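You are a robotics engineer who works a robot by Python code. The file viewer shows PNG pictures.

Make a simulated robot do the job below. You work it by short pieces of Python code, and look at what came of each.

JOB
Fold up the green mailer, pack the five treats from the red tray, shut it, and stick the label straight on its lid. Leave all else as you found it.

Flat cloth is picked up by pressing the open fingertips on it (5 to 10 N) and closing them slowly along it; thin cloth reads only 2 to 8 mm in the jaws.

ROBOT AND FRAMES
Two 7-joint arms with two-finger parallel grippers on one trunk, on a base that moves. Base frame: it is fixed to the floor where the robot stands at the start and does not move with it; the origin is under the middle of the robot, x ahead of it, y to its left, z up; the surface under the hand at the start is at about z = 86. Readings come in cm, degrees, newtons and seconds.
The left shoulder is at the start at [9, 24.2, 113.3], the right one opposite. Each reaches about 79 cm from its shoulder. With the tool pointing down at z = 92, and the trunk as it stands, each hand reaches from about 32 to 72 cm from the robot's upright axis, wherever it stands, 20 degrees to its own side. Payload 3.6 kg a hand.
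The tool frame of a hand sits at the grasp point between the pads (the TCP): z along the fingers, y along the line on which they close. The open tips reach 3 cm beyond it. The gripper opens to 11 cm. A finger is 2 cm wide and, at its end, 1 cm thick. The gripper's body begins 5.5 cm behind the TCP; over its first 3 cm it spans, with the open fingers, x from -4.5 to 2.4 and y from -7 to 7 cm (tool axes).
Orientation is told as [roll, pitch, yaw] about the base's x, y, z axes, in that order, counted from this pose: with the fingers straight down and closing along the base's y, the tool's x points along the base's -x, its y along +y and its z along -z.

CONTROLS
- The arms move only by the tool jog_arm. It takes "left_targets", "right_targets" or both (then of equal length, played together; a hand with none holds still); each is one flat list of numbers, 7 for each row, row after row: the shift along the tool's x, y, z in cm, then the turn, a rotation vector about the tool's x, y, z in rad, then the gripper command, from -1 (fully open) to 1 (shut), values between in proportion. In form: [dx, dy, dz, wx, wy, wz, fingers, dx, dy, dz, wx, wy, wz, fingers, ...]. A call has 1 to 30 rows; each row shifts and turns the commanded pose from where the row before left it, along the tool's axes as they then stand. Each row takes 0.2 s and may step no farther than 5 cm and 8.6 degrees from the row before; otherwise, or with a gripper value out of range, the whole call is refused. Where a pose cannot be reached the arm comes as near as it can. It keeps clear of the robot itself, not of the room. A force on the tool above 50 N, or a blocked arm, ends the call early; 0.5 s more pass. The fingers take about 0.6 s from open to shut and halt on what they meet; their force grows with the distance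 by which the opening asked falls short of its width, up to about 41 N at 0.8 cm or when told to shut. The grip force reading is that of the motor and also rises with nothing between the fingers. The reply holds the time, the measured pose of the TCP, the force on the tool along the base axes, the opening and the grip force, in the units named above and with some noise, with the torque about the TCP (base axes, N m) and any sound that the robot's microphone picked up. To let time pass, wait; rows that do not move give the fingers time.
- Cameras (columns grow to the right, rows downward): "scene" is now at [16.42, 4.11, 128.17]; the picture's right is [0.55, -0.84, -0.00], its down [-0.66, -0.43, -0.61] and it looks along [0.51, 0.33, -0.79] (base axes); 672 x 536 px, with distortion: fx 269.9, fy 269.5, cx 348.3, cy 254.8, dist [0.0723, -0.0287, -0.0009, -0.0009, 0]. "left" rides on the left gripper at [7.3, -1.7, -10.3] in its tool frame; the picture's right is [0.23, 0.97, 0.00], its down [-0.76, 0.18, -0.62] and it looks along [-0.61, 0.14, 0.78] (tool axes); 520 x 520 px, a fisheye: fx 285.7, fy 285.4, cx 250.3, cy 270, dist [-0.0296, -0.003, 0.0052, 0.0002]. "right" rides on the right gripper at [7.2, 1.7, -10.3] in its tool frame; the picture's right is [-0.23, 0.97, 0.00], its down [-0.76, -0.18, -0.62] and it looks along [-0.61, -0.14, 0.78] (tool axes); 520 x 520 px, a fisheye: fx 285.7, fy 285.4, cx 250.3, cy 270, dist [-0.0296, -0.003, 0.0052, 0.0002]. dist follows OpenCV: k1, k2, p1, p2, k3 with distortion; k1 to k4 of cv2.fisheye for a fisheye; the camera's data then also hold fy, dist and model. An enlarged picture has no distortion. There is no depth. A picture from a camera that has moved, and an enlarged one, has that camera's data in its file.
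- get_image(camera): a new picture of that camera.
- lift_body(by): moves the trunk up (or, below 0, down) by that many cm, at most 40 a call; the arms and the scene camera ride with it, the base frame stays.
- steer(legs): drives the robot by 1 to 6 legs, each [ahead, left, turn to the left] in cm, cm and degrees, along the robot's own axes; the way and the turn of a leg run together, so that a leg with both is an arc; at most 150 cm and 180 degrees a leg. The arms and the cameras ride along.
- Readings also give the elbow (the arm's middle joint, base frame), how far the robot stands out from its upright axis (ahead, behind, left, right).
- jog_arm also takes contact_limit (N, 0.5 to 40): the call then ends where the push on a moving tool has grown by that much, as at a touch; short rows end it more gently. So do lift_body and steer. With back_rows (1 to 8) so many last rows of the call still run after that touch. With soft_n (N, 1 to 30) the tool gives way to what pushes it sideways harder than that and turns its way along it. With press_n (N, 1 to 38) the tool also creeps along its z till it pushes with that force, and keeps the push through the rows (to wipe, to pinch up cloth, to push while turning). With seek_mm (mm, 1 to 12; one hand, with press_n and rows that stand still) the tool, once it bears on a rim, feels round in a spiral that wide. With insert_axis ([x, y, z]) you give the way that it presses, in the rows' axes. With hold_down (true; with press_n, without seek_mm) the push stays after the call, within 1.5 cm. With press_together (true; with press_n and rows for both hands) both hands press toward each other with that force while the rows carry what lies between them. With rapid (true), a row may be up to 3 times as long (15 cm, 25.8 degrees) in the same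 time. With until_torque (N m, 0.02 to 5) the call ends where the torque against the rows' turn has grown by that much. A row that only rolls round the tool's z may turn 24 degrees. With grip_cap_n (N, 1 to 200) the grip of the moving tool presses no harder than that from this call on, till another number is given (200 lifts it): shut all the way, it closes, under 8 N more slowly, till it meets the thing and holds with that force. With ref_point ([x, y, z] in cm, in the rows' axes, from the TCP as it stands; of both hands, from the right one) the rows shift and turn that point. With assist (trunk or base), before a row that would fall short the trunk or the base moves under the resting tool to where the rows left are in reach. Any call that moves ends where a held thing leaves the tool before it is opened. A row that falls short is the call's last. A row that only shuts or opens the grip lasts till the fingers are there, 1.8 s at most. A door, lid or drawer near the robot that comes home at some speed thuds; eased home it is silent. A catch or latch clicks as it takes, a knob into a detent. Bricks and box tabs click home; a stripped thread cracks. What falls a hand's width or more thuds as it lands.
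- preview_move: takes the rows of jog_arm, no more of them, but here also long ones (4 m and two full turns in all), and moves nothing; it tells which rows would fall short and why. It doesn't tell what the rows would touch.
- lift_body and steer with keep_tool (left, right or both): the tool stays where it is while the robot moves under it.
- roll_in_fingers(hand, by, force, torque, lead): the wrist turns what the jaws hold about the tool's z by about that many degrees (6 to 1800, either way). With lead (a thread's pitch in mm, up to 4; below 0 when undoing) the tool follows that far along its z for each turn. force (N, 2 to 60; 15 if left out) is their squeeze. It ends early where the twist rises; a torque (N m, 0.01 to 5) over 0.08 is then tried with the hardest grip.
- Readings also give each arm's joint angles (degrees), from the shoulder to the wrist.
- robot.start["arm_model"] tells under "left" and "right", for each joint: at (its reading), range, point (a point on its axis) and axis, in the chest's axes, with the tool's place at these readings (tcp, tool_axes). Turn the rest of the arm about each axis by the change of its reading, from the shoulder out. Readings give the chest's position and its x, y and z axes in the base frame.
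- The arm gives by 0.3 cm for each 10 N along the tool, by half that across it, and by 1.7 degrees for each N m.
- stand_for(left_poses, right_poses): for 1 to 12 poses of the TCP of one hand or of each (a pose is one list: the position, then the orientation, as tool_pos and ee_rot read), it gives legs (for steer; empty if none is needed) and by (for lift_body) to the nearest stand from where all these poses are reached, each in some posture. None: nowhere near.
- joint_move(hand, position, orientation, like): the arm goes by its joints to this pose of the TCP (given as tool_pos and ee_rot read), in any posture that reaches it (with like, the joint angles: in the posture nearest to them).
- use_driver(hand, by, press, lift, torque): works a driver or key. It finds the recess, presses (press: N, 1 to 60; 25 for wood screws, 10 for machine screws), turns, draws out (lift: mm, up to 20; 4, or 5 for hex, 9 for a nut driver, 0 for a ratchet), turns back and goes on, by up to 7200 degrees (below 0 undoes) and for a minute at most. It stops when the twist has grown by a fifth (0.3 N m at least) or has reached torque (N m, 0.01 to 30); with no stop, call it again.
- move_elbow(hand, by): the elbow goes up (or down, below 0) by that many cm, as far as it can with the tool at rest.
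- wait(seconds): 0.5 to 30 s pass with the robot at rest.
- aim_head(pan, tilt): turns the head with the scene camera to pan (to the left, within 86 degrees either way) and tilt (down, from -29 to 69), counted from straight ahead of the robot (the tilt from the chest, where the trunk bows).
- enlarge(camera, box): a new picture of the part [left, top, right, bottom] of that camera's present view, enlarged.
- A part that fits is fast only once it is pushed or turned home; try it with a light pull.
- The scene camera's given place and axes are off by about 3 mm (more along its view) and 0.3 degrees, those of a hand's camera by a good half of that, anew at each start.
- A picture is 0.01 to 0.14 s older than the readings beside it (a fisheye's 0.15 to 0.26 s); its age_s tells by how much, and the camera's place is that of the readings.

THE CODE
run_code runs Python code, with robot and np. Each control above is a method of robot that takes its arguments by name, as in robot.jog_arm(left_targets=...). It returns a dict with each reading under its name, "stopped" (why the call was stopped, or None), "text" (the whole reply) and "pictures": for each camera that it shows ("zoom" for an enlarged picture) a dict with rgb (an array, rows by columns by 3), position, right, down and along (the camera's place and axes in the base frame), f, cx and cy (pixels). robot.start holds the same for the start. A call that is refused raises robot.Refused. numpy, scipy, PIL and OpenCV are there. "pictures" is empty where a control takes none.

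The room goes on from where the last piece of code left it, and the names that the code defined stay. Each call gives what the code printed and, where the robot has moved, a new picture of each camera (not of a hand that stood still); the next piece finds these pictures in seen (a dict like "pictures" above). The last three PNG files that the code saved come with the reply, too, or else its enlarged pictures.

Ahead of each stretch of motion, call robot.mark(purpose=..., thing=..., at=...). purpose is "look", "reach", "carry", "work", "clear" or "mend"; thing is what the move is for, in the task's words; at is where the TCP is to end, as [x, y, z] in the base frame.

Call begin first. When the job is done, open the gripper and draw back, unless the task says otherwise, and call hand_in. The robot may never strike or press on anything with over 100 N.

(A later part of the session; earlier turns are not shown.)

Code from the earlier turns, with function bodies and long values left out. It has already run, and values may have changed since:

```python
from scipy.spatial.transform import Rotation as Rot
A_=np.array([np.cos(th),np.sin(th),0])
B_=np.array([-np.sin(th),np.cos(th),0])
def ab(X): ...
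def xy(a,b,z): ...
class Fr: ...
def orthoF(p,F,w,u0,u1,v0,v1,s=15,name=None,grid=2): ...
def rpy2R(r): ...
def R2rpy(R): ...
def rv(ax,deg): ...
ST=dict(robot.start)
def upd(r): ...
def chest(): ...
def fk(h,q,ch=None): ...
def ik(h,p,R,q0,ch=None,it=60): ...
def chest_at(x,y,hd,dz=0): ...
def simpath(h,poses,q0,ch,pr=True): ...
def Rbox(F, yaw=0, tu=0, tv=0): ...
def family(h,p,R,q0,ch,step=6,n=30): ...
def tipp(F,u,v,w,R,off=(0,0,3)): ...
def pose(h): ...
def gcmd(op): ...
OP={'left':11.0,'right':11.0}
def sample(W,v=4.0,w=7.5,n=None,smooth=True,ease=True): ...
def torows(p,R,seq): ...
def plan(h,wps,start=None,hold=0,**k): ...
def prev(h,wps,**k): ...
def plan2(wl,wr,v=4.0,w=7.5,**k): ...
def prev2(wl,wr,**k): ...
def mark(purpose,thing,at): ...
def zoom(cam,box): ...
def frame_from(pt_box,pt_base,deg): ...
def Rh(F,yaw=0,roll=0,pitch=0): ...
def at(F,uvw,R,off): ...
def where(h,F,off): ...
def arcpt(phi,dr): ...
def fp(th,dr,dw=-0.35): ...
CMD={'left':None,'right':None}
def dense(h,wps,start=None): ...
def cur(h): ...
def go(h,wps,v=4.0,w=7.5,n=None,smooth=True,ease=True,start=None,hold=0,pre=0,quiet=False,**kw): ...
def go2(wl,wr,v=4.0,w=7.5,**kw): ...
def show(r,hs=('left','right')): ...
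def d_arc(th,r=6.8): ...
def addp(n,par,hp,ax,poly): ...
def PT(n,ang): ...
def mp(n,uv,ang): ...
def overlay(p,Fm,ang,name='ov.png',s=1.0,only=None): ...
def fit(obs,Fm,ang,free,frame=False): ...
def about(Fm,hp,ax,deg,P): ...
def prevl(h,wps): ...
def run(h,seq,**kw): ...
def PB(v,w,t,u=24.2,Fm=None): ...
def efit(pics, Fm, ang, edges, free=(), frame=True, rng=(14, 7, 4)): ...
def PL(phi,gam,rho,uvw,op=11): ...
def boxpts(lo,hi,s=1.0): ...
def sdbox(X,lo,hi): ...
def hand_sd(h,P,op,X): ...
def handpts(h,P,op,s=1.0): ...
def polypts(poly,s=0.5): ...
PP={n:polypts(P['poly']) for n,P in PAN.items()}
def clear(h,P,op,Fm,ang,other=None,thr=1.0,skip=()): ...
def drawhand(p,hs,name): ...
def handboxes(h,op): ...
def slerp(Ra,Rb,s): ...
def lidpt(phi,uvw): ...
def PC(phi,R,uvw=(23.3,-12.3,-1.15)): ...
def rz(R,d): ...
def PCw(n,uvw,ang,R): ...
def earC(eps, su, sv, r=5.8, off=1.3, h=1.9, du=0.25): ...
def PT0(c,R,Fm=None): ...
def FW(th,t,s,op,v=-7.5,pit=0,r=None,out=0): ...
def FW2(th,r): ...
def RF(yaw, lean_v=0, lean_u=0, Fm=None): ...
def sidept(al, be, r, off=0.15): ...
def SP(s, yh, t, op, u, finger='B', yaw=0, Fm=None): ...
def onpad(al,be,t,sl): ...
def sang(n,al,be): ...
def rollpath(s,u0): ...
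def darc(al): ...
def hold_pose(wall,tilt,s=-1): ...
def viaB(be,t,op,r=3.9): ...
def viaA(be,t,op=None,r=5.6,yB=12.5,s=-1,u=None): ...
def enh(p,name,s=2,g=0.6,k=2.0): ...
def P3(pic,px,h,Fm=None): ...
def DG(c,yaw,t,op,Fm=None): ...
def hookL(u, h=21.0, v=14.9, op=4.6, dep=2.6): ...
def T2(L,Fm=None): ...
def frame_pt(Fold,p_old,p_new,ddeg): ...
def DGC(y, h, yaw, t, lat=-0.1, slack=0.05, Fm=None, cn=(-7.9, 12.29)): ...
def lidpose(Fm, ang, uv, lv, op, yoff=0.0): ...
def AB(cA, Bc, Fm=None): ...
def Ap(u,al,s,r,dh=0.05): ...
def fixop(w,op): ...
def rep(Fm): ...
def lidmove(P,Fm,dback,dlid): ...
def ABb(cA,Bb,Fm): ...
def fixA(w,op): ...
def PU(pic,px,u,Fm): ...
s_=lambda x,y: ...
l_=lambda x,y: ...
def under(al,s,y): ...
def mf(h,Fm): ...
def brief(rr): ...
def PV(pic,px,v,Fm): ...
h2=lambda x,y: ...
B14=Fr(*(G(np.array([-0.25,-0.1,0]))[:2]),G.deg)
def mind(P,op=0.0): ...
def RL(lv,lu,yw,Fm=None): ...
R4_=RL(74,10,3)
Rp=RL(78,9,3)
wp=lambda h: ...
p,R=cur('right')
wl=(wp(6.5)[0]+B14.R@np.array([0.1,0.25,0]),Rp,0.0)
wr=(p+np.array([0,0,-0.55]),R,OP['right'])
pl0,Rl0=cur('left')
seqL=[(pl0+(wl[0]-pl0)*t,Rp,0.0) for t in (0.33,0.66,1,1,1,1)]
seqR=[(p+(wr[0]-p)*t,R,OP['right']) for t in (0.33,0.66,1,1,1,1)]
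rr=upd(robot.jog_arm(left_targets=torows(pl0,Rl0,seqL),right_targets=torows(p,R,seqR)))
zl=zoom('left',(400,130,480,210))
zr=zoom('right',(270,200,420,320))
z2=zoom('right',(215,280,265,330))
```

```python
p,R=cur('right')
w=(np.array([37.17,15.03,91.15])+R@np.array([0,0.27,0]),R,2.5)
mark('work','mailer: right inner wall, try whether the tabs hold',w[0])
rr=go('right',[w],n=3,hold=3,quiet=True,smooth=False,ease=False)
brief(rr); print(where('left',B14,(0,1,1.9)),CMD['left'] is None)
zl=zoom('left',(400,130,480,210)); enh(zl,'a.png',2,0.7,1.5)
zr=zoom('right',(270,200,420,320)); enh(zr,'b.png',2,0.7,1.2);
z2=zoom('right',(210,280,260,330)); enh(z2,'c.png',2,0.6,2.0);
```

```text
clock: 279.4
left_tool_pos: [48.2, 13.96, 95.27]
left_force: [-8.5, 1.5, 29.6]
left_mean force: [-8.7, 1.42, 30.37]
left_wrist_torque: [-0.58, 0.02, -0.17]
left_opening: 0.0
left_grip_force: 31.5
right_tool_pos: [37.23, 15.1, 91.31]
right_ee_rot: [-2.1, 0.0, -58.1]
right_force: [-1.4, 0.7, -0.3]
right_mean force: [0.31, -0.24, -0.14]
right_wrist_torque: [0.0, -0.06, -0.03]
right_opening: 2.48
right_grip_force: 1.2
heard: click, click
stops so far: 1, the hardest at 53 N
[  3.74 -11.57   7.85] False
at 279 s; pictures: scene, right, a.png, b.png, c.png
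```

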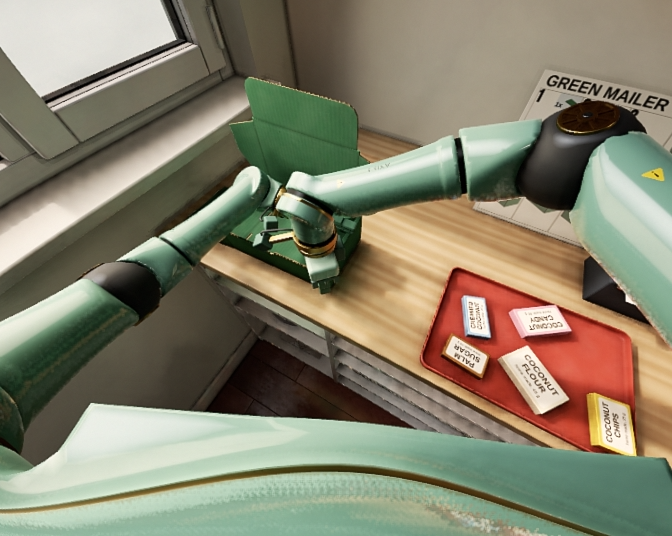

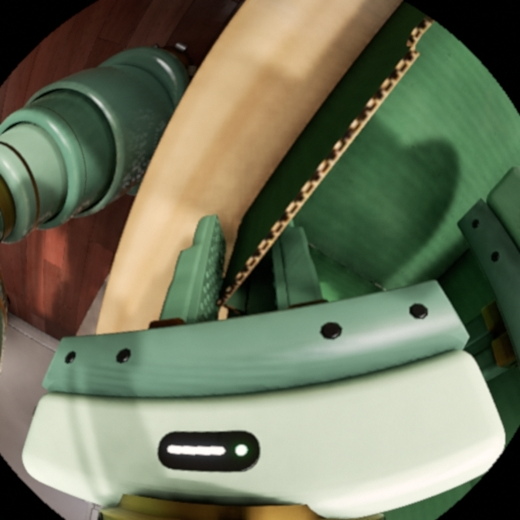

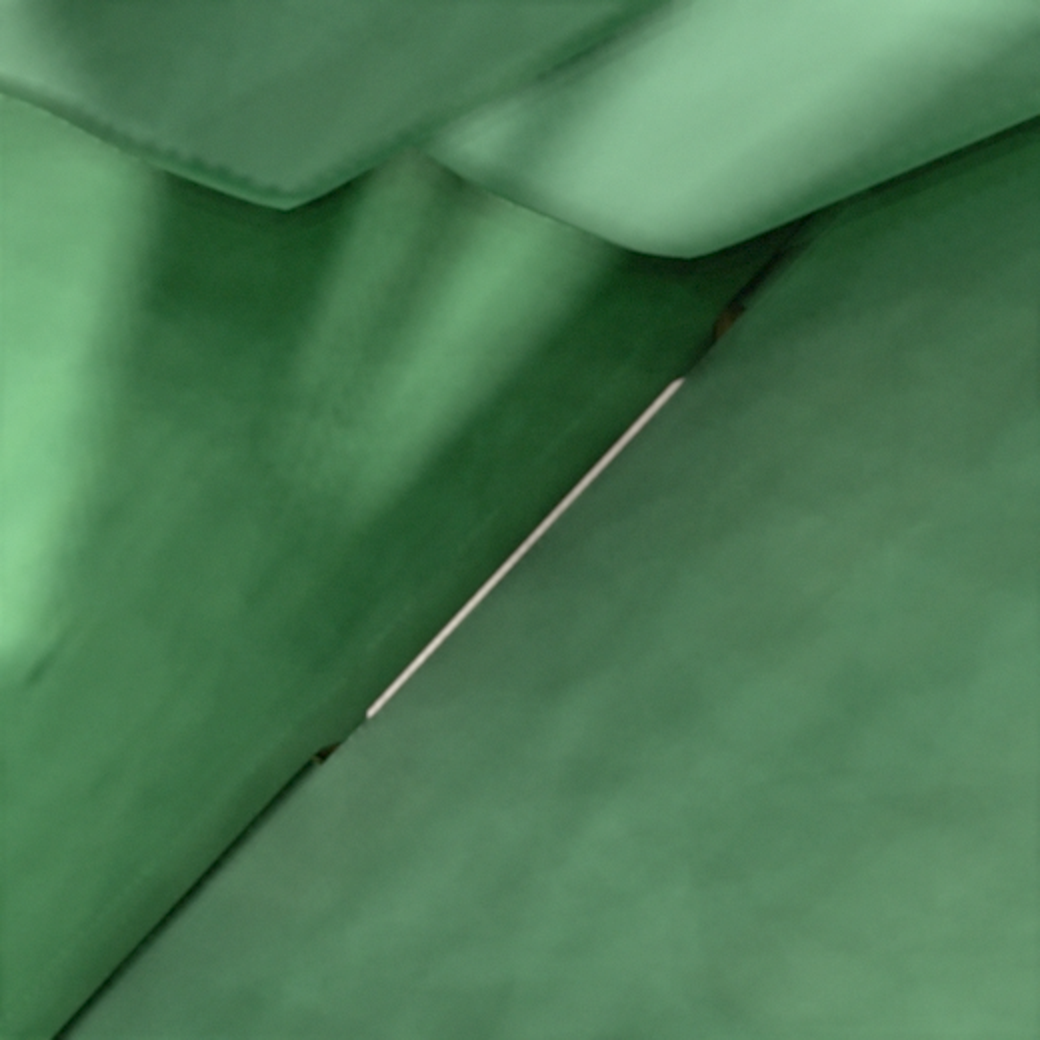

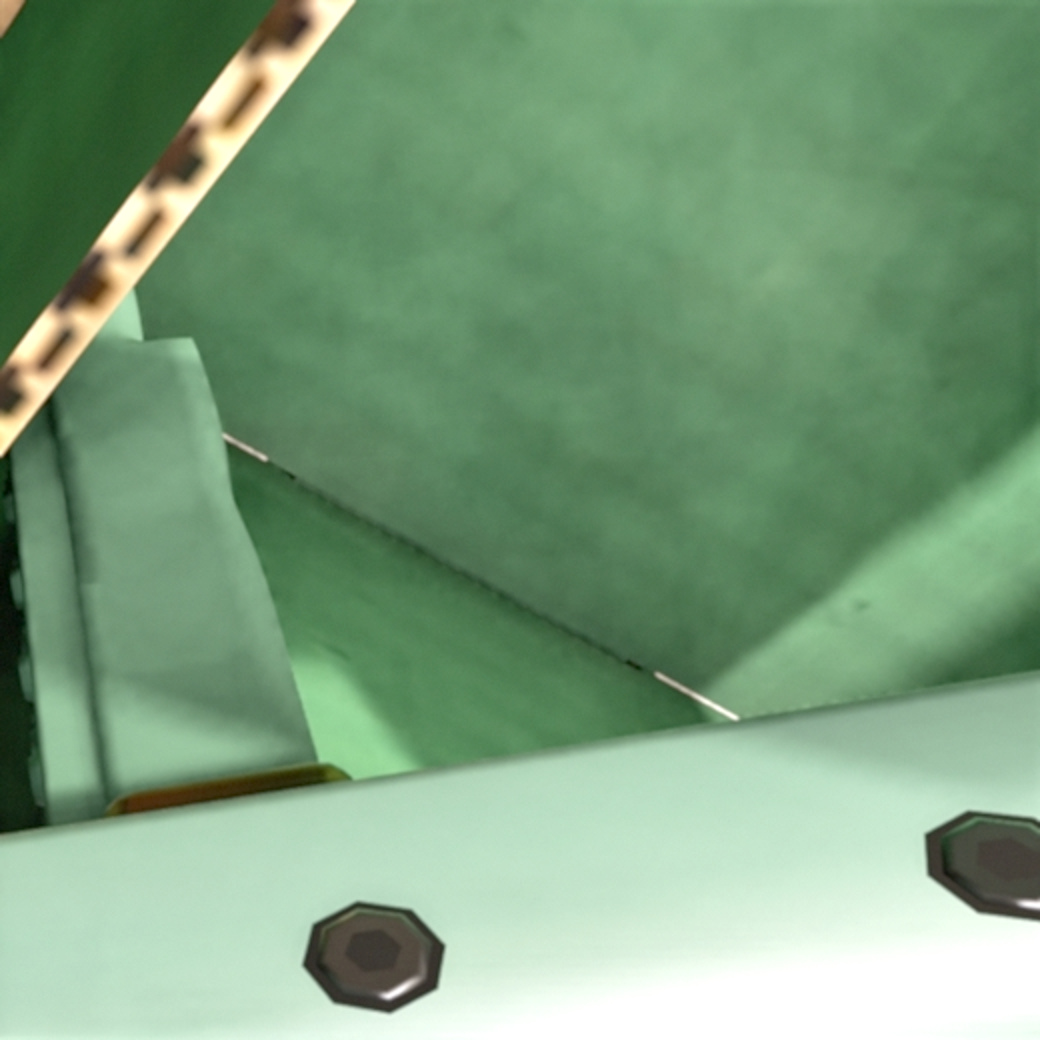

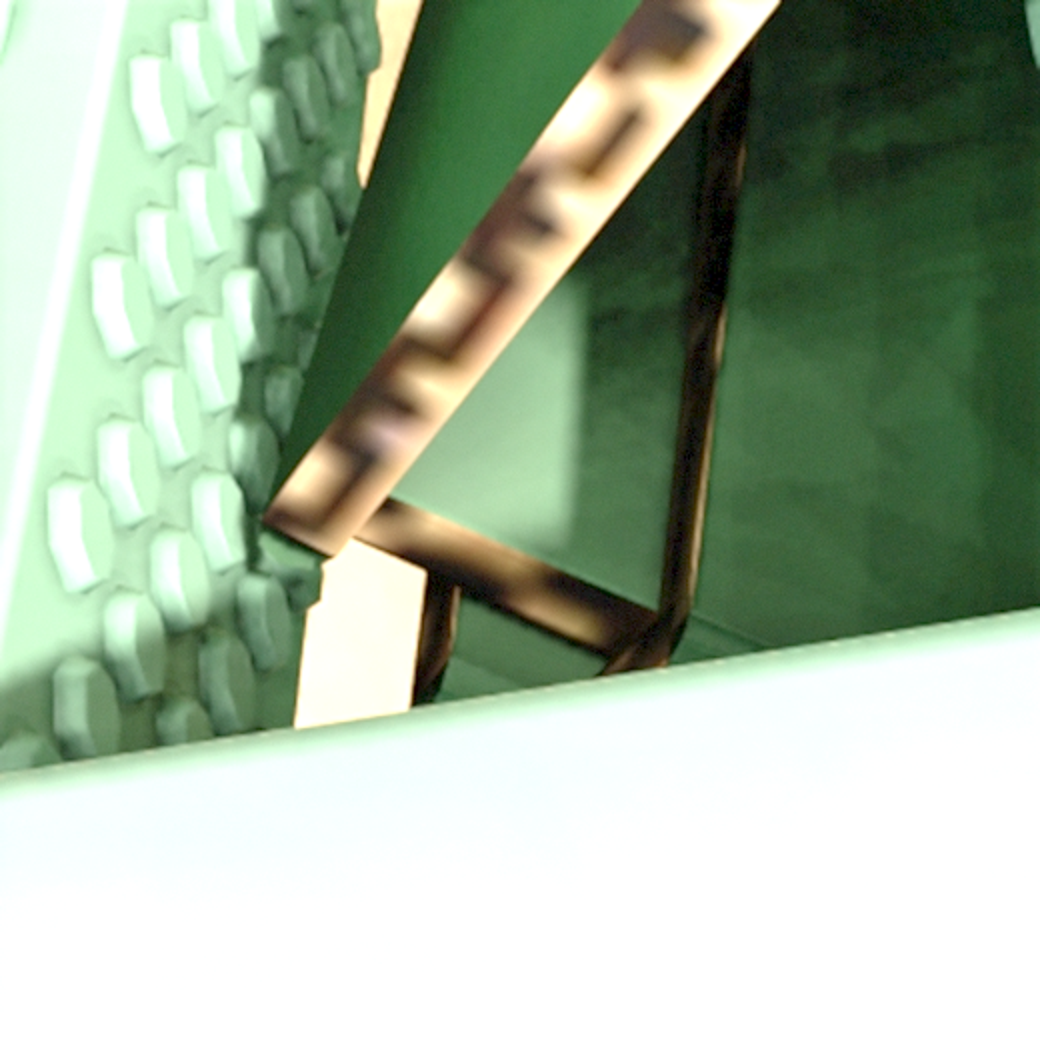

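```python
BN=Fr(*xy(43,17,0)[:2],-4.5); print(BN.o,ab(B14.o))
A8={'back':88,'lid':0,'flapR':5,'bearR':90,'front':87,'fearR':90,'outR':90,'briR':80,'innR':100,'flapL':0}
def dmin(h,P,op,Fm,ang,names):
    return {n:round(float(min(v.min() for v in hand_sd(h,P,op,Fm(mp(n,PP[n],ang))).values())),1) for n in names}
def dsill(h,P,op):
    X=handpts(h,P,op); Xa=np.c_[X@A_,X@B_,X[:,2]]; return round(float(sdbox(Xa,np.array((-15,58.3,97.5)),np.array((76,75,102.6))).min()),1)
def earpose(eps,su,R,Fm,r=5.8,h=2.0,gap=0.0,ang=None):
    # put the shut fingers against the outer face of the ear at angle eps
    n='bearL' if su>0 else 'fearL'; a=dict(ang or A8); a[n]=eps; X=Fm(mp(n,PP[n],a))
    lo,hi=0.0,6.0
    for i in range(14):
        off=(lo+hi)/2; P=(at(Fm,earC(eps,su,1,r,off,h),R,(0,0,2.6)),R)
        d=min(v.min() for k,v in hand_sd('left',P,0.0,X).items() if k in('fA','fB','sA','sB'))
        if d<0.14+gap: lo=off
        else: hi=off
    return P,off,a
for eps,gap in ((0,0.7),(25,0),(55,0),(90,0),(130,0),(165,0)):
    out=[]
    for yw in (-45,-30,0):
      for lv in (0,15,30,40):
        for lu in (0,15,25,35):
            R=RF(yw,-lv,lu,BN); P,off,a=earpose(eps,1,R,BN,r=6.0,h=3.0,gap=gap)
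            o=dmin('left',P,0,BN,a,('lid','flapL','back','front','fearL')); o['sill']=dsill('left',P,0)
            out.append((min(min(o.values()),1.5)-0.004*(lv+lu),yw,lv,lu,round(off,1),o))
    out.sort(key=lambda x:-x[0]); print('eps',eps)
    for yw in (-45,-30,0):
        for o in [x for x in out if x[1]==yw][:2]: print('   ',o[1:])
```

```text
[45.69  7.13 86.1 ] [40.49 34.12 86.1 ]
eps 0
    (-45, 40, 15, 3.2, {'lid': 7.4, 'flapL': 2.7, 'back': 5.6, 'front': 14.2, 'fearL': 11.5, 'sill': 3.8})
    (-45, 40, 25, 3.5, {'lid': 7.5, 'flapL': 2.5, 'back': 5.8, 'front': 13.6, 'fearL': 10.5, 'sill': 3.8})
    (-30, 30, 35, 5.0, {'lid': 5.1, 'flapL': 1.6, 'back': 5.3, 'front': 12.5, 'fearL': 9.6, 'sill': 7.3})
    (-30, 40, 25, 3.7, {'lid': 6.8, 'flapL': 2.3, 'back': 6.1, 'front': 13.5, 'fearL': 10.7, 'sill': 3.8})
    (0, 40, 35, 4.2, {'lid': 6.6, 'flapL': 0.6, 'back': 6.0, 'front': 12.6, 'fearL': 7.1, 'sill': 4.0})
    (0, 40, 25, 3.5, {'lid': 6.6, 'flapL': 0.5, 'back': 5.6, 'front': 12.8, 'fearL': 7.9, 'sill': 3.8})
eps 25
    (-45, 40, 0, 1.3, {'lid': 7.1, 'flapL': 2.3, 'back': 4.8, 'front': 12.6, 'fearL': 9.9, 'sill': 4.1})
    (-45, 30, 15, 1.8, {'lid': 7.2, 'flapL': 2.2, 'back': 4.8, 'front': 10.3, 'fearL': 7.5, 'sill': 7.9})
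    (-30, 30, 0, 1.4, {'lid': 5.4, 'flapL': 1.6, 'back': 4.7, 'front': 12.1, 'fearL': 10.2, 'sill': 7.7})
    (-30, 40, 0, 1.4, {'lid': 7.1, 'flapL': 2.5, 'back': 4.8, 'front': 13.0, 'fearL': 10.4, 'sill': 4.0})
    (0, 15, 35, 3.4, {'lid': 4.3, 'flapL': 1.7, 'back': 5.7, 'front': 6.8, 'fearL': 2.2, 'sill': 11.8})
    (0, 30, 25, 2.3, {'lid': 5.9, 'flapL': 2.7, 'back': 5.3, 'front': 9.8, 'fearL': 4.8, 'sill': 7.8})
eps 55
    (-45, 0, 25, 2.8, {'lid': 5.4, 'flapL': 2.6, 'back': 5.3, 'front': 4.1, 'fearL': 3.4, 'sill': 16.6})
    (-45, 15, 15, 1.7, {'lid': 5.8, 'flapL': 1.7, 'back': 5.0, 'front': 5.6, 'fearL': 4.4, 'sill': 14.1})
    (-30, 0, 25, 2.7, {'lid': 5.1, 'flapL': 2.5, 'back': 5.1, 'front': 4.3, 'fearL': 3.3, 'sill': 16.3})
    (-30, 15, 15, 1.6, {'lid': 5.3, 'flapL': 2.2, 'back': 4.8, 'front': 5.7, 'fearL': 5.5, 'sill': 13.9})
    (0, 0, 15, 2.5, {'lid': 3.4, 'flapL': 1.6, 'back': 4.8, 'front': 4.7, 'fearL': 4.6, 'sill': 16.4})
    (0, 0, 25, 2.9, {'lid': 4.6, 'flapL': 3.0, 'back': 5.2, 'front': 3.0, 'fearL': 2.4, 'sill': 16.3})
eps 90
    (-45, 0, 15, 2.0, {'lid': 3.8, 'flapL': 1.9, 'back': 4.8, 'front': 2.3, 'fearL': 2.7, 'sill': 20.5})
    (-45, 15, 15, 1.5, {'lid': 4.8, 'flapL': 2.7, 'back': 4.6, 'front': 2.6, 'fearL': 2.7, 'sill': 17.7})
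    (-30, 0, 15, 2.0, {'lid': 4.3, 'flapL': 3.4, 'back': 5.0, 'front': 3.3, 'fearL': 4.4, 'sill': 20.1})
    (-30, 0, 25, 2.0, {'lid': 5.8, 'flapL': 4.9, 'back': 5.1, 'front': 1.8, 'fearL': 3.1, 'sill': 20.3})
    (0, 0, 0, 1.7, {'lid': 1.7, 'flapL': 1.6, 'back': 3.9, 'front': 7.2, 'fearL': 7.4, 'sill': 20.2})
    (0, 0, 15, 1.7, {'lid': 4.1, 'flapL': 4.1, 'back': 4.8, 'front': 4.6, 'fearL': 4.8, 'sill': 20.5})
eps 130
    (-45, 0, 15, 1.4, {'lid': 1.8, 'flapL': 1.4, 'back': 3.9, 'front': 2.7, 'fearL': 4.8, 'sill': 25.1})
    (-45, 15, 25, 1.3, {'lid': 4.0, 'flapL': 2.5, 'back': 3.9, 'front': 1.3, 'fearL': 1.7, 'sill': 22.2})
    (-30, 0, 15, 1.5, {'lid': 3.0, 'flapL': 2.4, 'back': 4.0, 'front': 3.7, 'fearL': 4.7, 'sill': 24.7})
    (-30, 0, 25, 1.5, {'lid': 4.7, 'flapL': 4.1, 'back': 4.0, 'front': 2.2, 'fearL': 3.2, 'sill': 24.9})
    (0, 0, 0, 2.0, {'lid': 1.5, 'flapL': 1.5, 'back': 3.9, 'front': 7.2, 'fearL': 7.8, 'sill': 24.2})
    (0, 0, 15, 1.5, {'lid': 3.6, 'flapL': 3.6, 'back': 4.3, 'front': 4.5, 'fearL': 5.5, 'sill': 24.8})
eps 165
    (-45, 0, 25, 1.5, {'lid': 0.6, 'flapL': 1.4, 'back': 1.4, 'front': 2.1, 'fearL': 2.6, 'sill': 27.6})
    (-45, 0, 35, 1.6, {'lid': 2.5, 'flapL': 2.8, 'back': 1.6, 'front': 0.3, 'fearL': 0.5, 'sill': 27.8})
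    (-30, 0, 25, 1.4, {'lid': 1.4, 'flapL': 1.4, 'back': 1.3, 'front': 1.8, 'fearL': 2.9, 'sill': 27.2})
    (-30, 15, 25, 1.5, {'lid': 1.8, 'flapL': 0.8, 'back': 1.4, 'front': 1.0, 'fearL': 1.2, 'sill': 24.0})
    (0, 0, 25, 1.5, {'lid': 2.8, 'flapL': 3.5, 'back': 1.8, 'front': 2.0, 'fearL': 6.0, 'sill': 27.3})
    (0, 15, 25, 1.3, {'lid': 2.1, 'flapL': 2.1, 'back': 1.5, 'front': 1.6, 'fearL': 3.1, 'sill': 24.2})
at 279 s; pictures: none, as the robot has not moved
```

```python
def sq(h,wps,v=4.0,w=7.5,**k): return sample(dense(h,wps),v=v,w=w,**k)
def both(sl,sr,dl=0,dr=0,hold=0,**kw):
    l0=(*cur('left'),OP['left']); r0=(*cur('right'),OP['right'])
    sl=[l0]*dl+list(sl); sr=[r0]*dr+list(sr); n=max(len(sl),len(sr))+hold
    sl+=[sl[-1]]*(n-len(sl)); sr+=[sr[-1]]*(n-len(sr))
    a=torows(*l0[:2],sl); b=torows(*r0[:2],sr)
    for i in range(0,len(a),210):
        r=upd(robot.jog_arm(left_targets=a[i:i+210],right_targets=b[i:i+210],**kw))
        if r['stopped']: break
    show(r)
    for h,s in(('left',sl),('right',sr)):
        OP[h]=s[-1][2]; miss=pose(h)[0]-s[-1][0]; print('   miss',h,np.round(miss,2),'%.1f deg'%np.degrees(Rot.from_matrix(pose(h)[1]@s[-1][1].T).magnitude()))
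        CMD[h]=None if (r['stopped'] or np.linalg.norm(miss)>1.0) else s[-1][:2]
    return r
def chk(h,seq,Fm,ang,other=None,thr=0.8,skip=(),every=1):
    for i,s in enumerate(seq):
        if i%every: continue
        o=other[min(i,len(other)-1)] if isinstance(other,list) else other
        c=clear(h,s[:2],s[2],Fm,ang,other=None if o is None else ('right' if h=='left' else 'left',o[:2],o[2]),thr=thr,skip=skip)
        if c: print(' ',h,i,np.round(Fm.inv(s[0]),1),c)
Rw=RF(-15,-42,12,B14)
WL=[wp(9.6),(at(B14,(2.8,-6.5,11.5),R4_,(0,1,2.4)),R4_,0.0),(B14(np.array([0.3,1.5,14.0])),Rw,0.0)]
sl=sq('left',WL,v=3.0)
Rf=RF(0,0,0,B14); p,R=cur('right')
WR=[(p+np.array([0,0,0.3]),R,4.0),(B14(np.array([-5.2,-11.9,5.9])),RF(-18,0,0,B14),4.2),(B14(np.array([-1.5,-11.83,6.0])),Rf,3.0)]
sr=sq('right',WR,v=2.0); print(len(sl),len(sr))
DR=6
chk('left',sl,B14,A8,other=[(p,R,2.5)]*DR+sr,thr=0.8); chk('right',sr,B14,A8,thr=0.4)
simpath('left',[w[:2] for w in WL],ST['left_joint angles'],chest());
```

```text
12 9
  left 0 [ 3.6 -9.8  9. ] ['fA/bearR -0.2', 'fB/bearR 0.8', 'fA/outR -0.5', 'fB/outR 0.4', 'fA/briR -0.5', 'fB/briR 0.4', 'fA/innR -0.5', 'fB/innR 0.4']
left err 0.0 max 0.0 [ 51.  24. -47.  67. 150. -92.  34.] elbow [ 12.  43. 103.] wrist [ 41.  43. 101.]
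left err 0.0 max 0.0 [ 55.  30. -46.  69. 153. -97.  38.] elbow [ 11.  46. 105.] wrist [ 40.  48. 104.]
left err 0.0 max 0.0 [  61.   38.  -47.   82.  133. -105.   24.] elbow [  9.  49. 109.] wrist [ 38.  48. 114.]
at 279 s; pictures: none, as the robot has not moved
```

```python
mark('clear','mailer: rolled edge of the right wall',WL[-1][0])
rr=both(sl,sr,dr=DR,hold=1)
zr=zoom('right',(130,0,520,330)); enh(zr,'a.png',2,0.7,1.2)
zl=zoom('left',(200,30,480,280)); enh(zl,'b.png',2,0.7,1.5)
zs=zoom('scene',(170,70,420,310)); enh(zs,'c.png',2,0.75,1.2);
```

```text
t 283.9 stopped: None
  left [47.74, 25.72, 100.04] [-38.7, -21.6, -25.2] F [-0.7, 0.8, -1.1] T [-0.04, 0.03, 0.0] op 0.0 gf 31.7 
     q [60.4, 38.1, -46.2, 83.0, 133.0, -105.3, 24.3] elb [  9.  49. 108.]
  right [42.8, 13.09, 92.24] [-0.4, 0.3, -13.4] F [-0.4, 0.7, -0.7] T [0.02, -0.02, -0.02] op 3.04 gf 0.1 
     q [100.4, -2.6, -115.8, 80.4, -102.6, 77.3, -98.1] elb [ 42.  -4. 123.]
  * stops so far 1, the hardest at 53 N
   miss left [ 0.11 -0.06 -0.06] 0.3 deg
   miss right [-0.07 -0.11  0.14] 0.6 deg
at 284 s; pictures: scene, right, left, a.png, b.png, c.png
```

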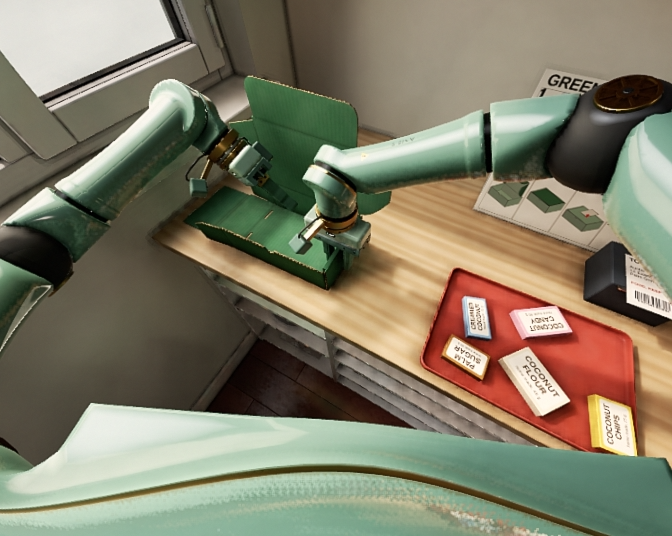

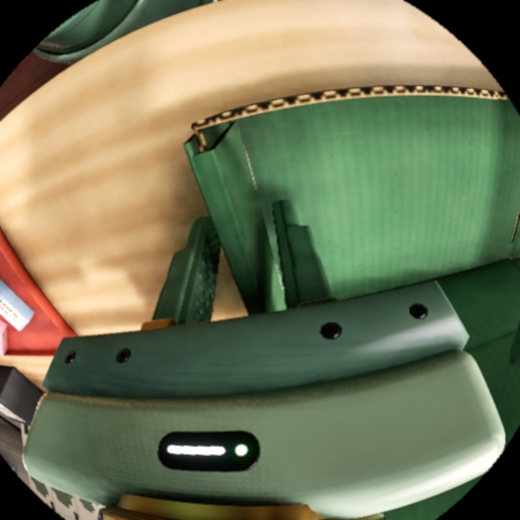

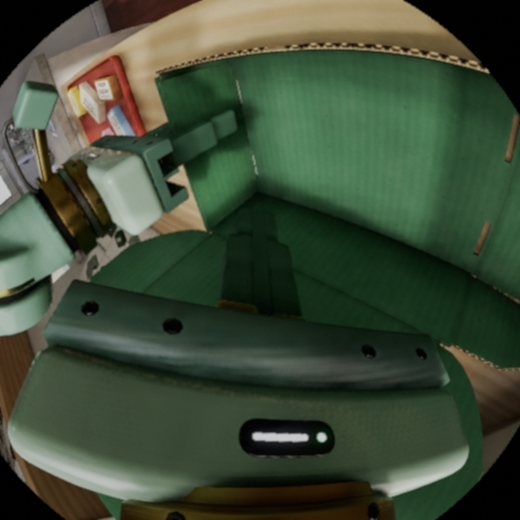

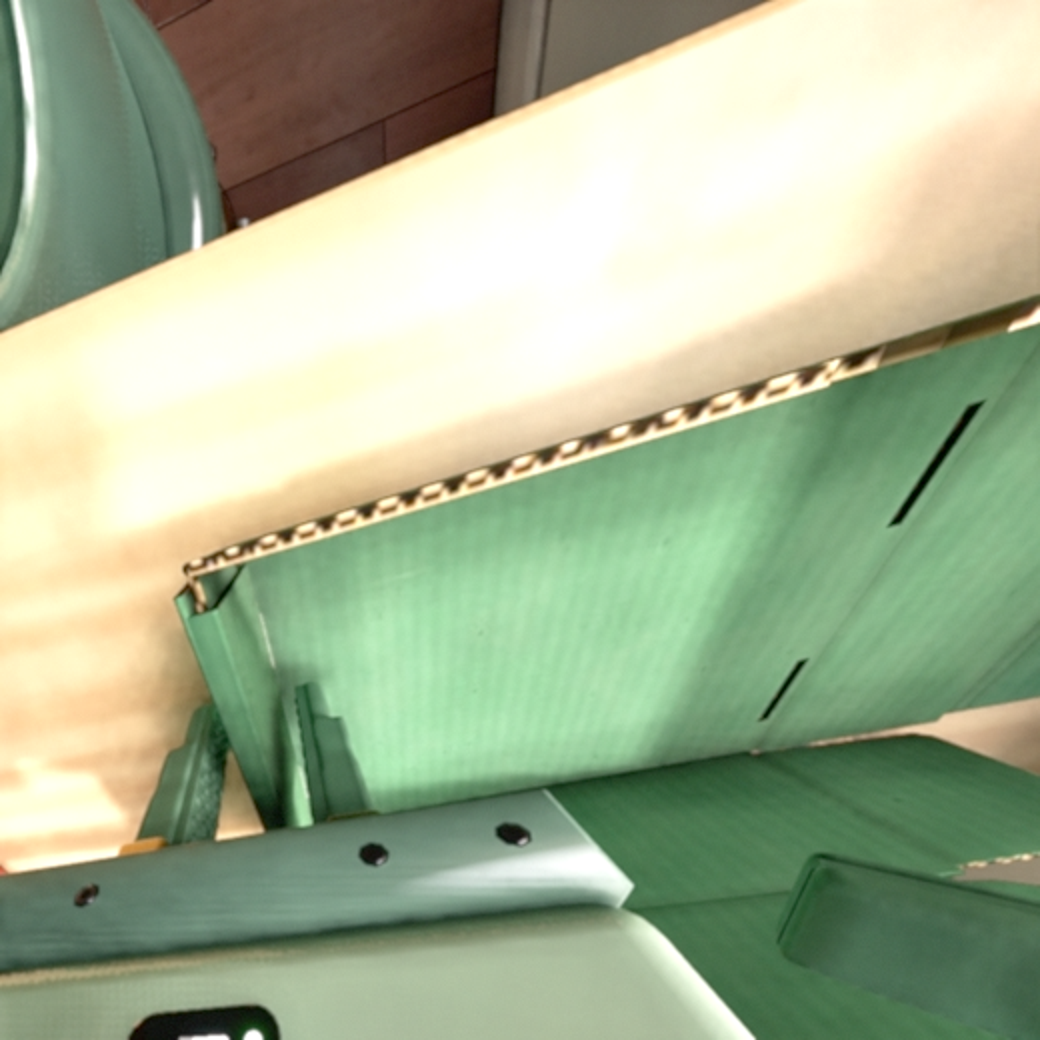

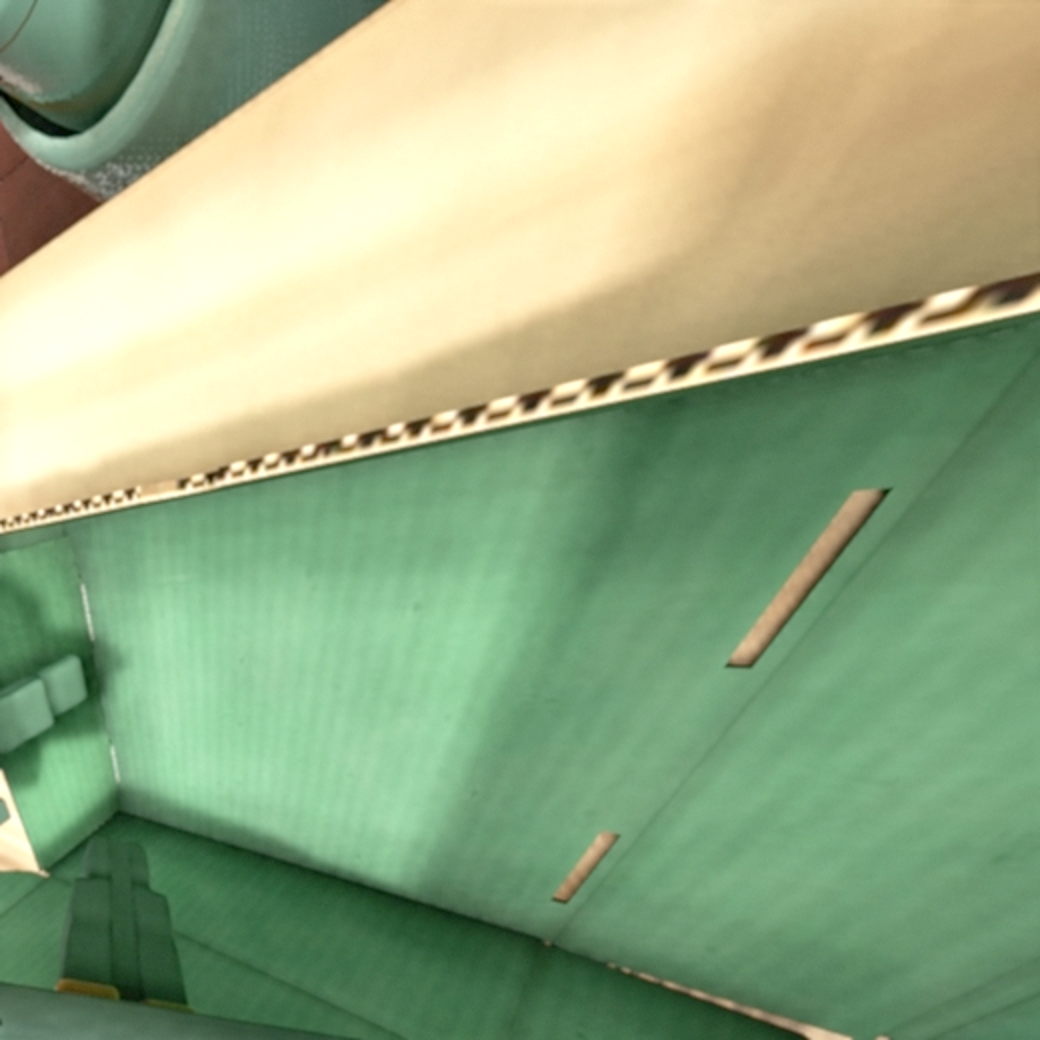

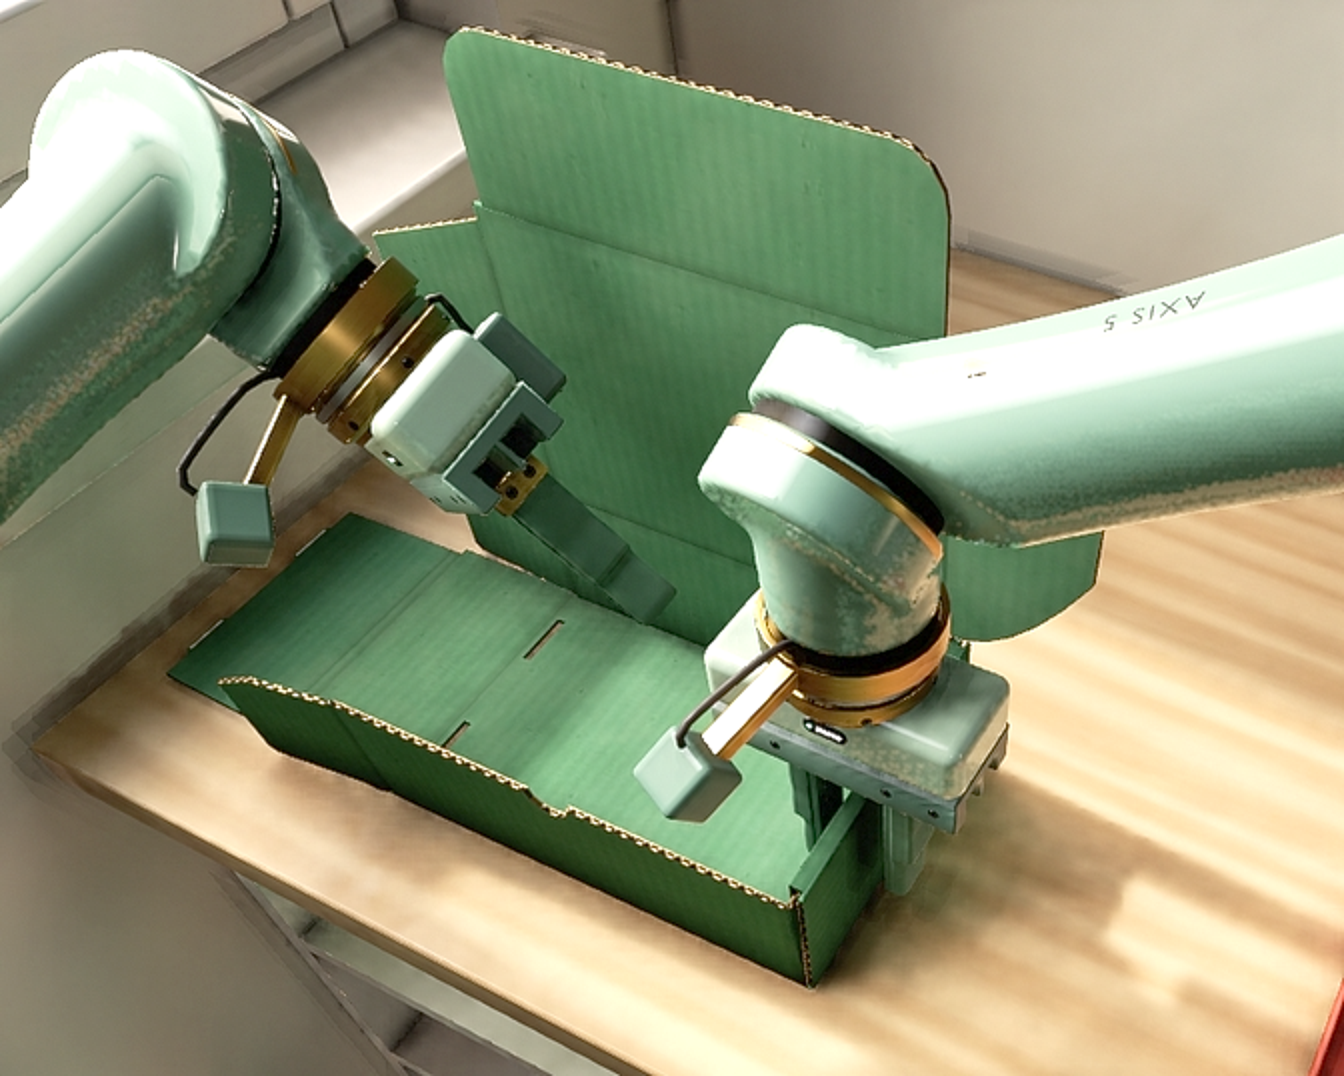

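```python
pr0,Rr0=cur('right'); uvw=B14.inv(pr0); Rloc=B14.R.T@Rr0
def boxhand(Fm,dz=0): return (Fm(uvw+np.array([0,0,dz])),Fm.R@Rloc)
for t in (0,0.25,0.5,0.75,1):
    Fm=Fr(*(B14.o+(BN.o-B14.o)*t)[:2],B14.deg+(BN.deg-B14.deg)*t)
    print(t,clear('left',pose('left'),0,Fm,A8,thr=2.0),clear('right',boxhand(Fm),1.0,Fm,A8,thr=1.5,skip=('outR','innR','briR','fearR','bearR')))
simpath('right',[boxhand(BN)],ST['right_joint angles'],chest())
mark('reach','mailer: right double wall',pr0)
rr=go('right',[(pr0,Rr0,0.0)],n=1,hold=1,grip_cap_n=26)
mark('carry','mailer',boxhand(BN)[0])
if not rr['stopped']: rr=go('right',[(*boxhand(BN,0.1),0.0)],v=2.2,w=4,hold=1)
zs=zoom('scene',(200,90,460,340)); enh(zs,'c.png',2,0.75,1.2);
zl=zoom('left',(100,0,420,300)); enh(zl,'b.png',2,0.7,1.5);
```

```text
0 [] []
0.25 [] []
0.5 [] []
0.75 [] []
1 [] []
right err 0.0 max 0.0 [ 107.   27. -125.  110. -110.   69. -103.] elbow [ 46. -20. 126.] wrist [ 43.   5. 111.]
t 285.3 stopped: None
  right [42.78, 13.05, 92.25] [-0.3, 0.1, -12.9] F [0.3, -0.8, 2.2] T [0.02, -0.05, 0.05] op 0.86 gf 25.5 
     q [100.5, -2.6, -115.9, 80.8, -102.9, 76.9, -98.0] elb [ 42.  -4. 123.]
  * left_mean force [0.03, -0.12, -0.03]
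  * right_mean force [0.02, -0.01, 0.34]
  * stops so far 1, the hardest at 53 N
   rows 2 miss [-0.09 -0.15  0.15] 0.4 deg
t 287.9 stopped: None
  right [43.06, -4.75, 92.36] [-0.1, 0.0, -4.5] F [-0.5, -0.3, 0.6] T [0.1, -0.03, 0.03] op 0.86 gf 26.0 
     q [107.9, 27.1, -124.6, 111.1, -109.9, 69.5, -103.3] elb [ 46. -20. 126.]
  * stops so far 1, the hardest at 53 N
   rows 12 miss [-0.2  -0.2   0.16] 0.1 deg
at 288 s; pictures: scene, right, c.png, b.png
```

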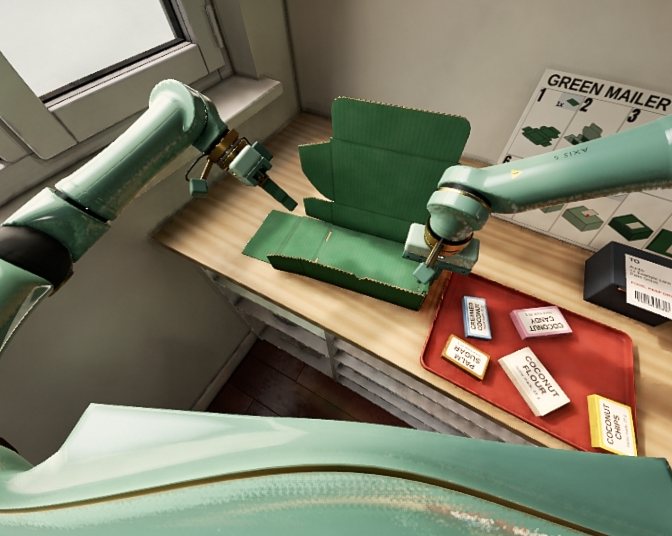

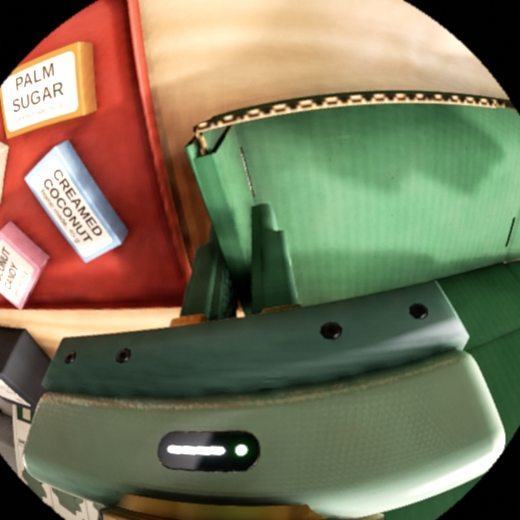

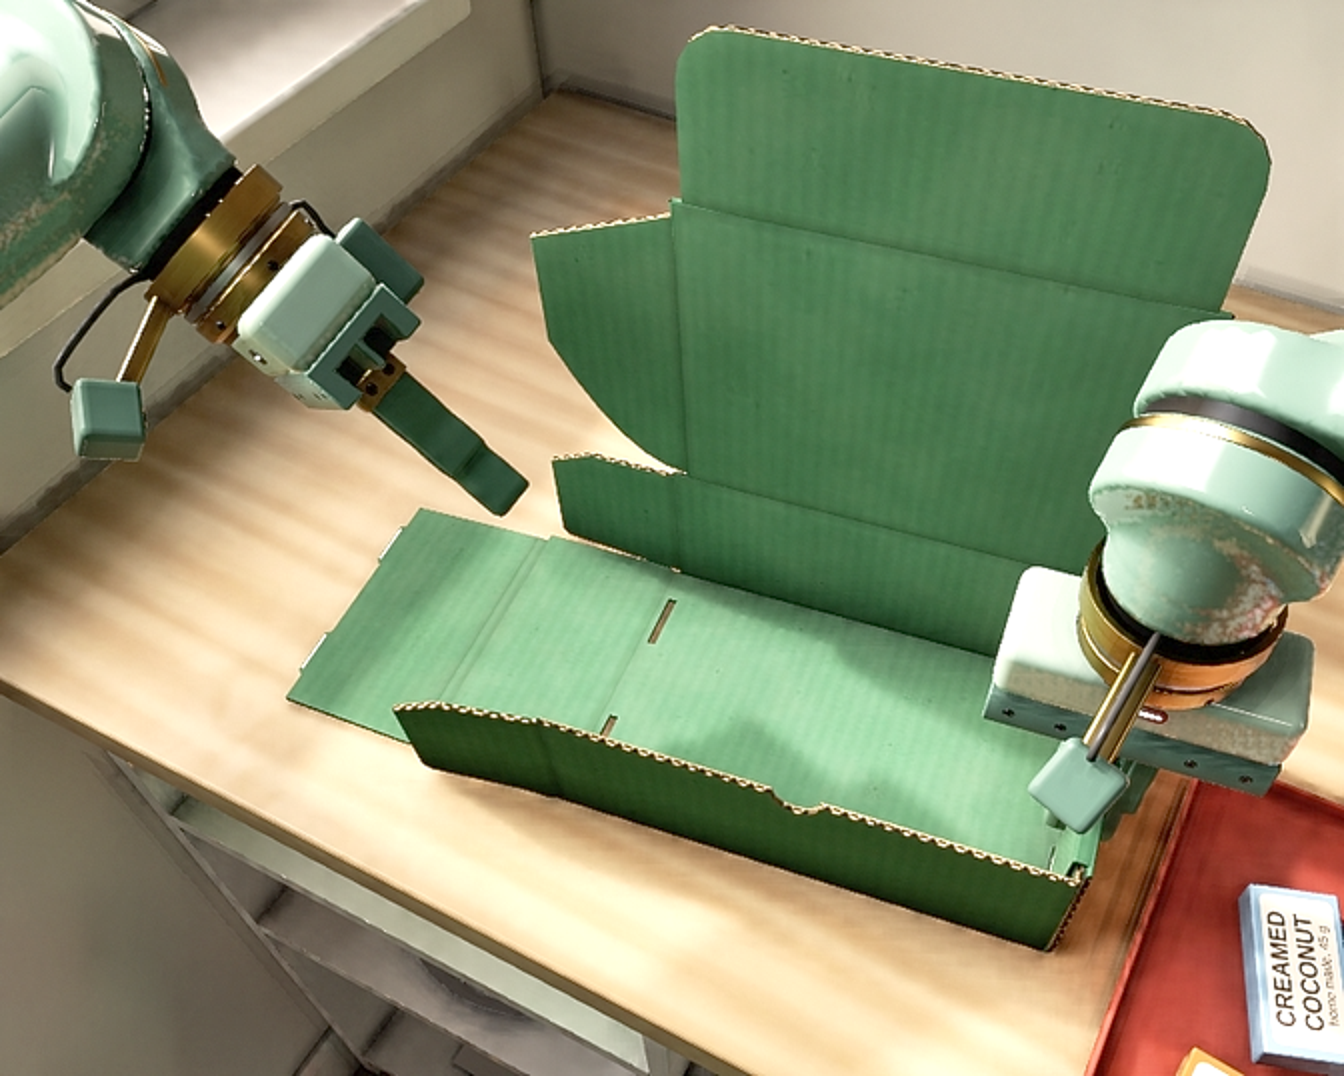

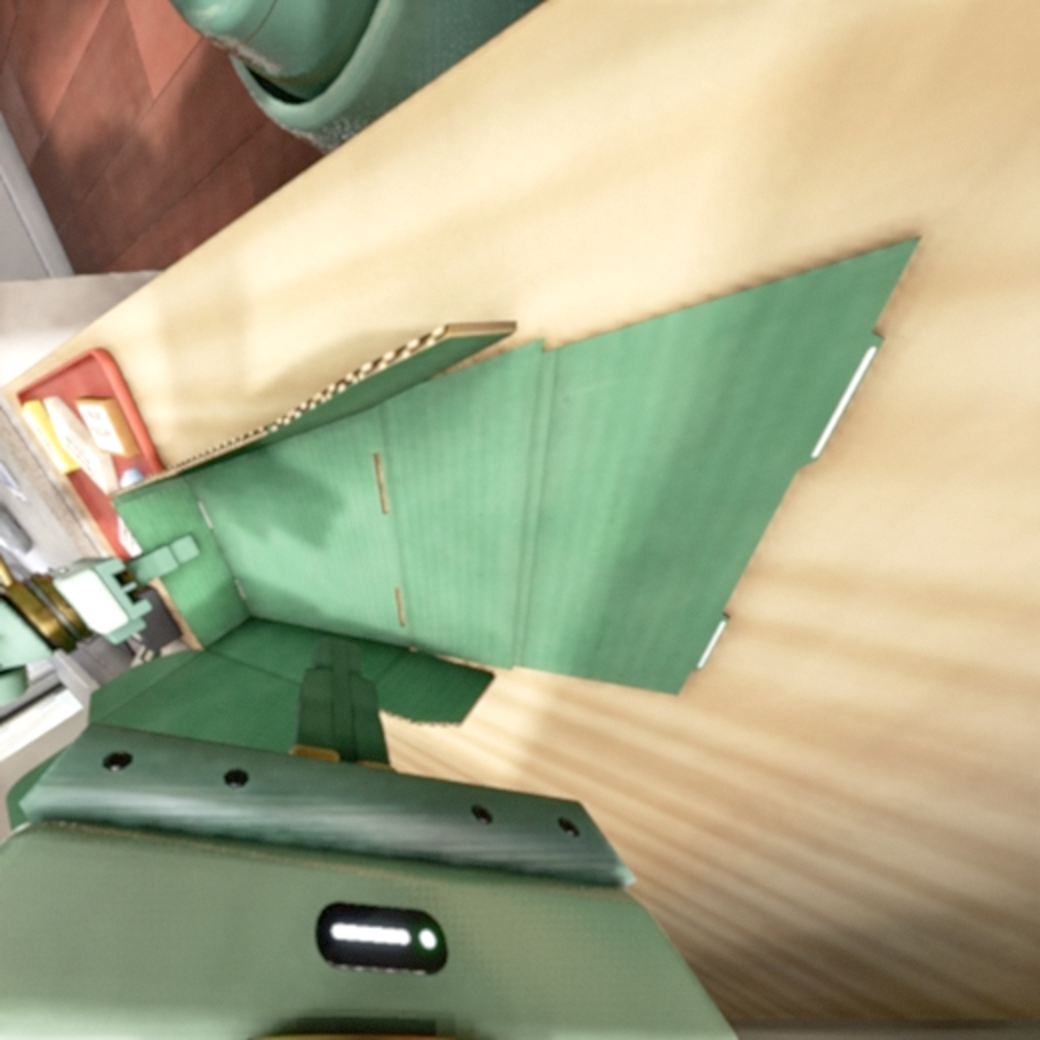

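```python
obs=[(zs,'base',(5.8,11.5),h2(672,600)),(zs,'base',(2.6,11.5),h2(653,643)),(zs,'base',(-2.6,11.5),h2(613,716)),
(zs,'innL',(7.3,28.2),h2(421,508)),(zs,'innL',(-7.3,28.2),h2(287,698)),(zs,'front',(-15.6,11.95),h2(543,721)),(zs,'front',(-15.6,-11.95),h2(1083,882)),
(zs,'lid',(31,11.2),h2(672,198)),(zs,'lid',(31,-11.2),h2(1233,315)),(zs,'back',(15.7,11.95),h2(676,474)),(zs,'fearL',(-13.8,19.4),h2(393,708)),(zs,'bearL',(13.85,19.4),h2(553,460))]
G,a=fit(obs,BN,A8,['back','lid','front','fearL','bearL'],True)
obl=[(zl,'innL',(-7.3,28.2),h2(920,237)),(zl,'innL',(7.3,28.2),h2(680,693)),(zl,'base',(-5.8,11.5),h2(377,453)),(zl,'base',(-2.6,11.5),h2(385,513)),(zl,'base',(2.6,11.5),h2(398,588)),(zl,'base',(5.8,11.5),h2(403,626))]
G2,a2=fit(obl,BN,A8,[],True)
print(G.inv(pose('right')[0]),G2.inv(pose('right')[0]),G.inv(G2(np.array([0,20,0.]))))
```

```text
fit {'back': np.float64(91.4), 'lid': np.float64(-1.6), 'front': np.float64(86.3), 'fearL': np.float64(-5.9), 'bearL': np.float64(-4.0)} [46.7  7.  86.1] -4.28 res [0.19 0.05 0.18 0.1  0.09 0.22 0.08 0.04 0.1  0.16 0.02 0.15]
fit {} [46.75  7.45 86.1 ] -4.69 res [0.13 0.16 0.11 0.04 0.12 0.05]
[ -2.75 -11.99   6.26] [ -2.68 -12.47   6.26] [ 0.16 20.45  0.  ]
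at 288 s; pictures: none, as the robot has not moved
```

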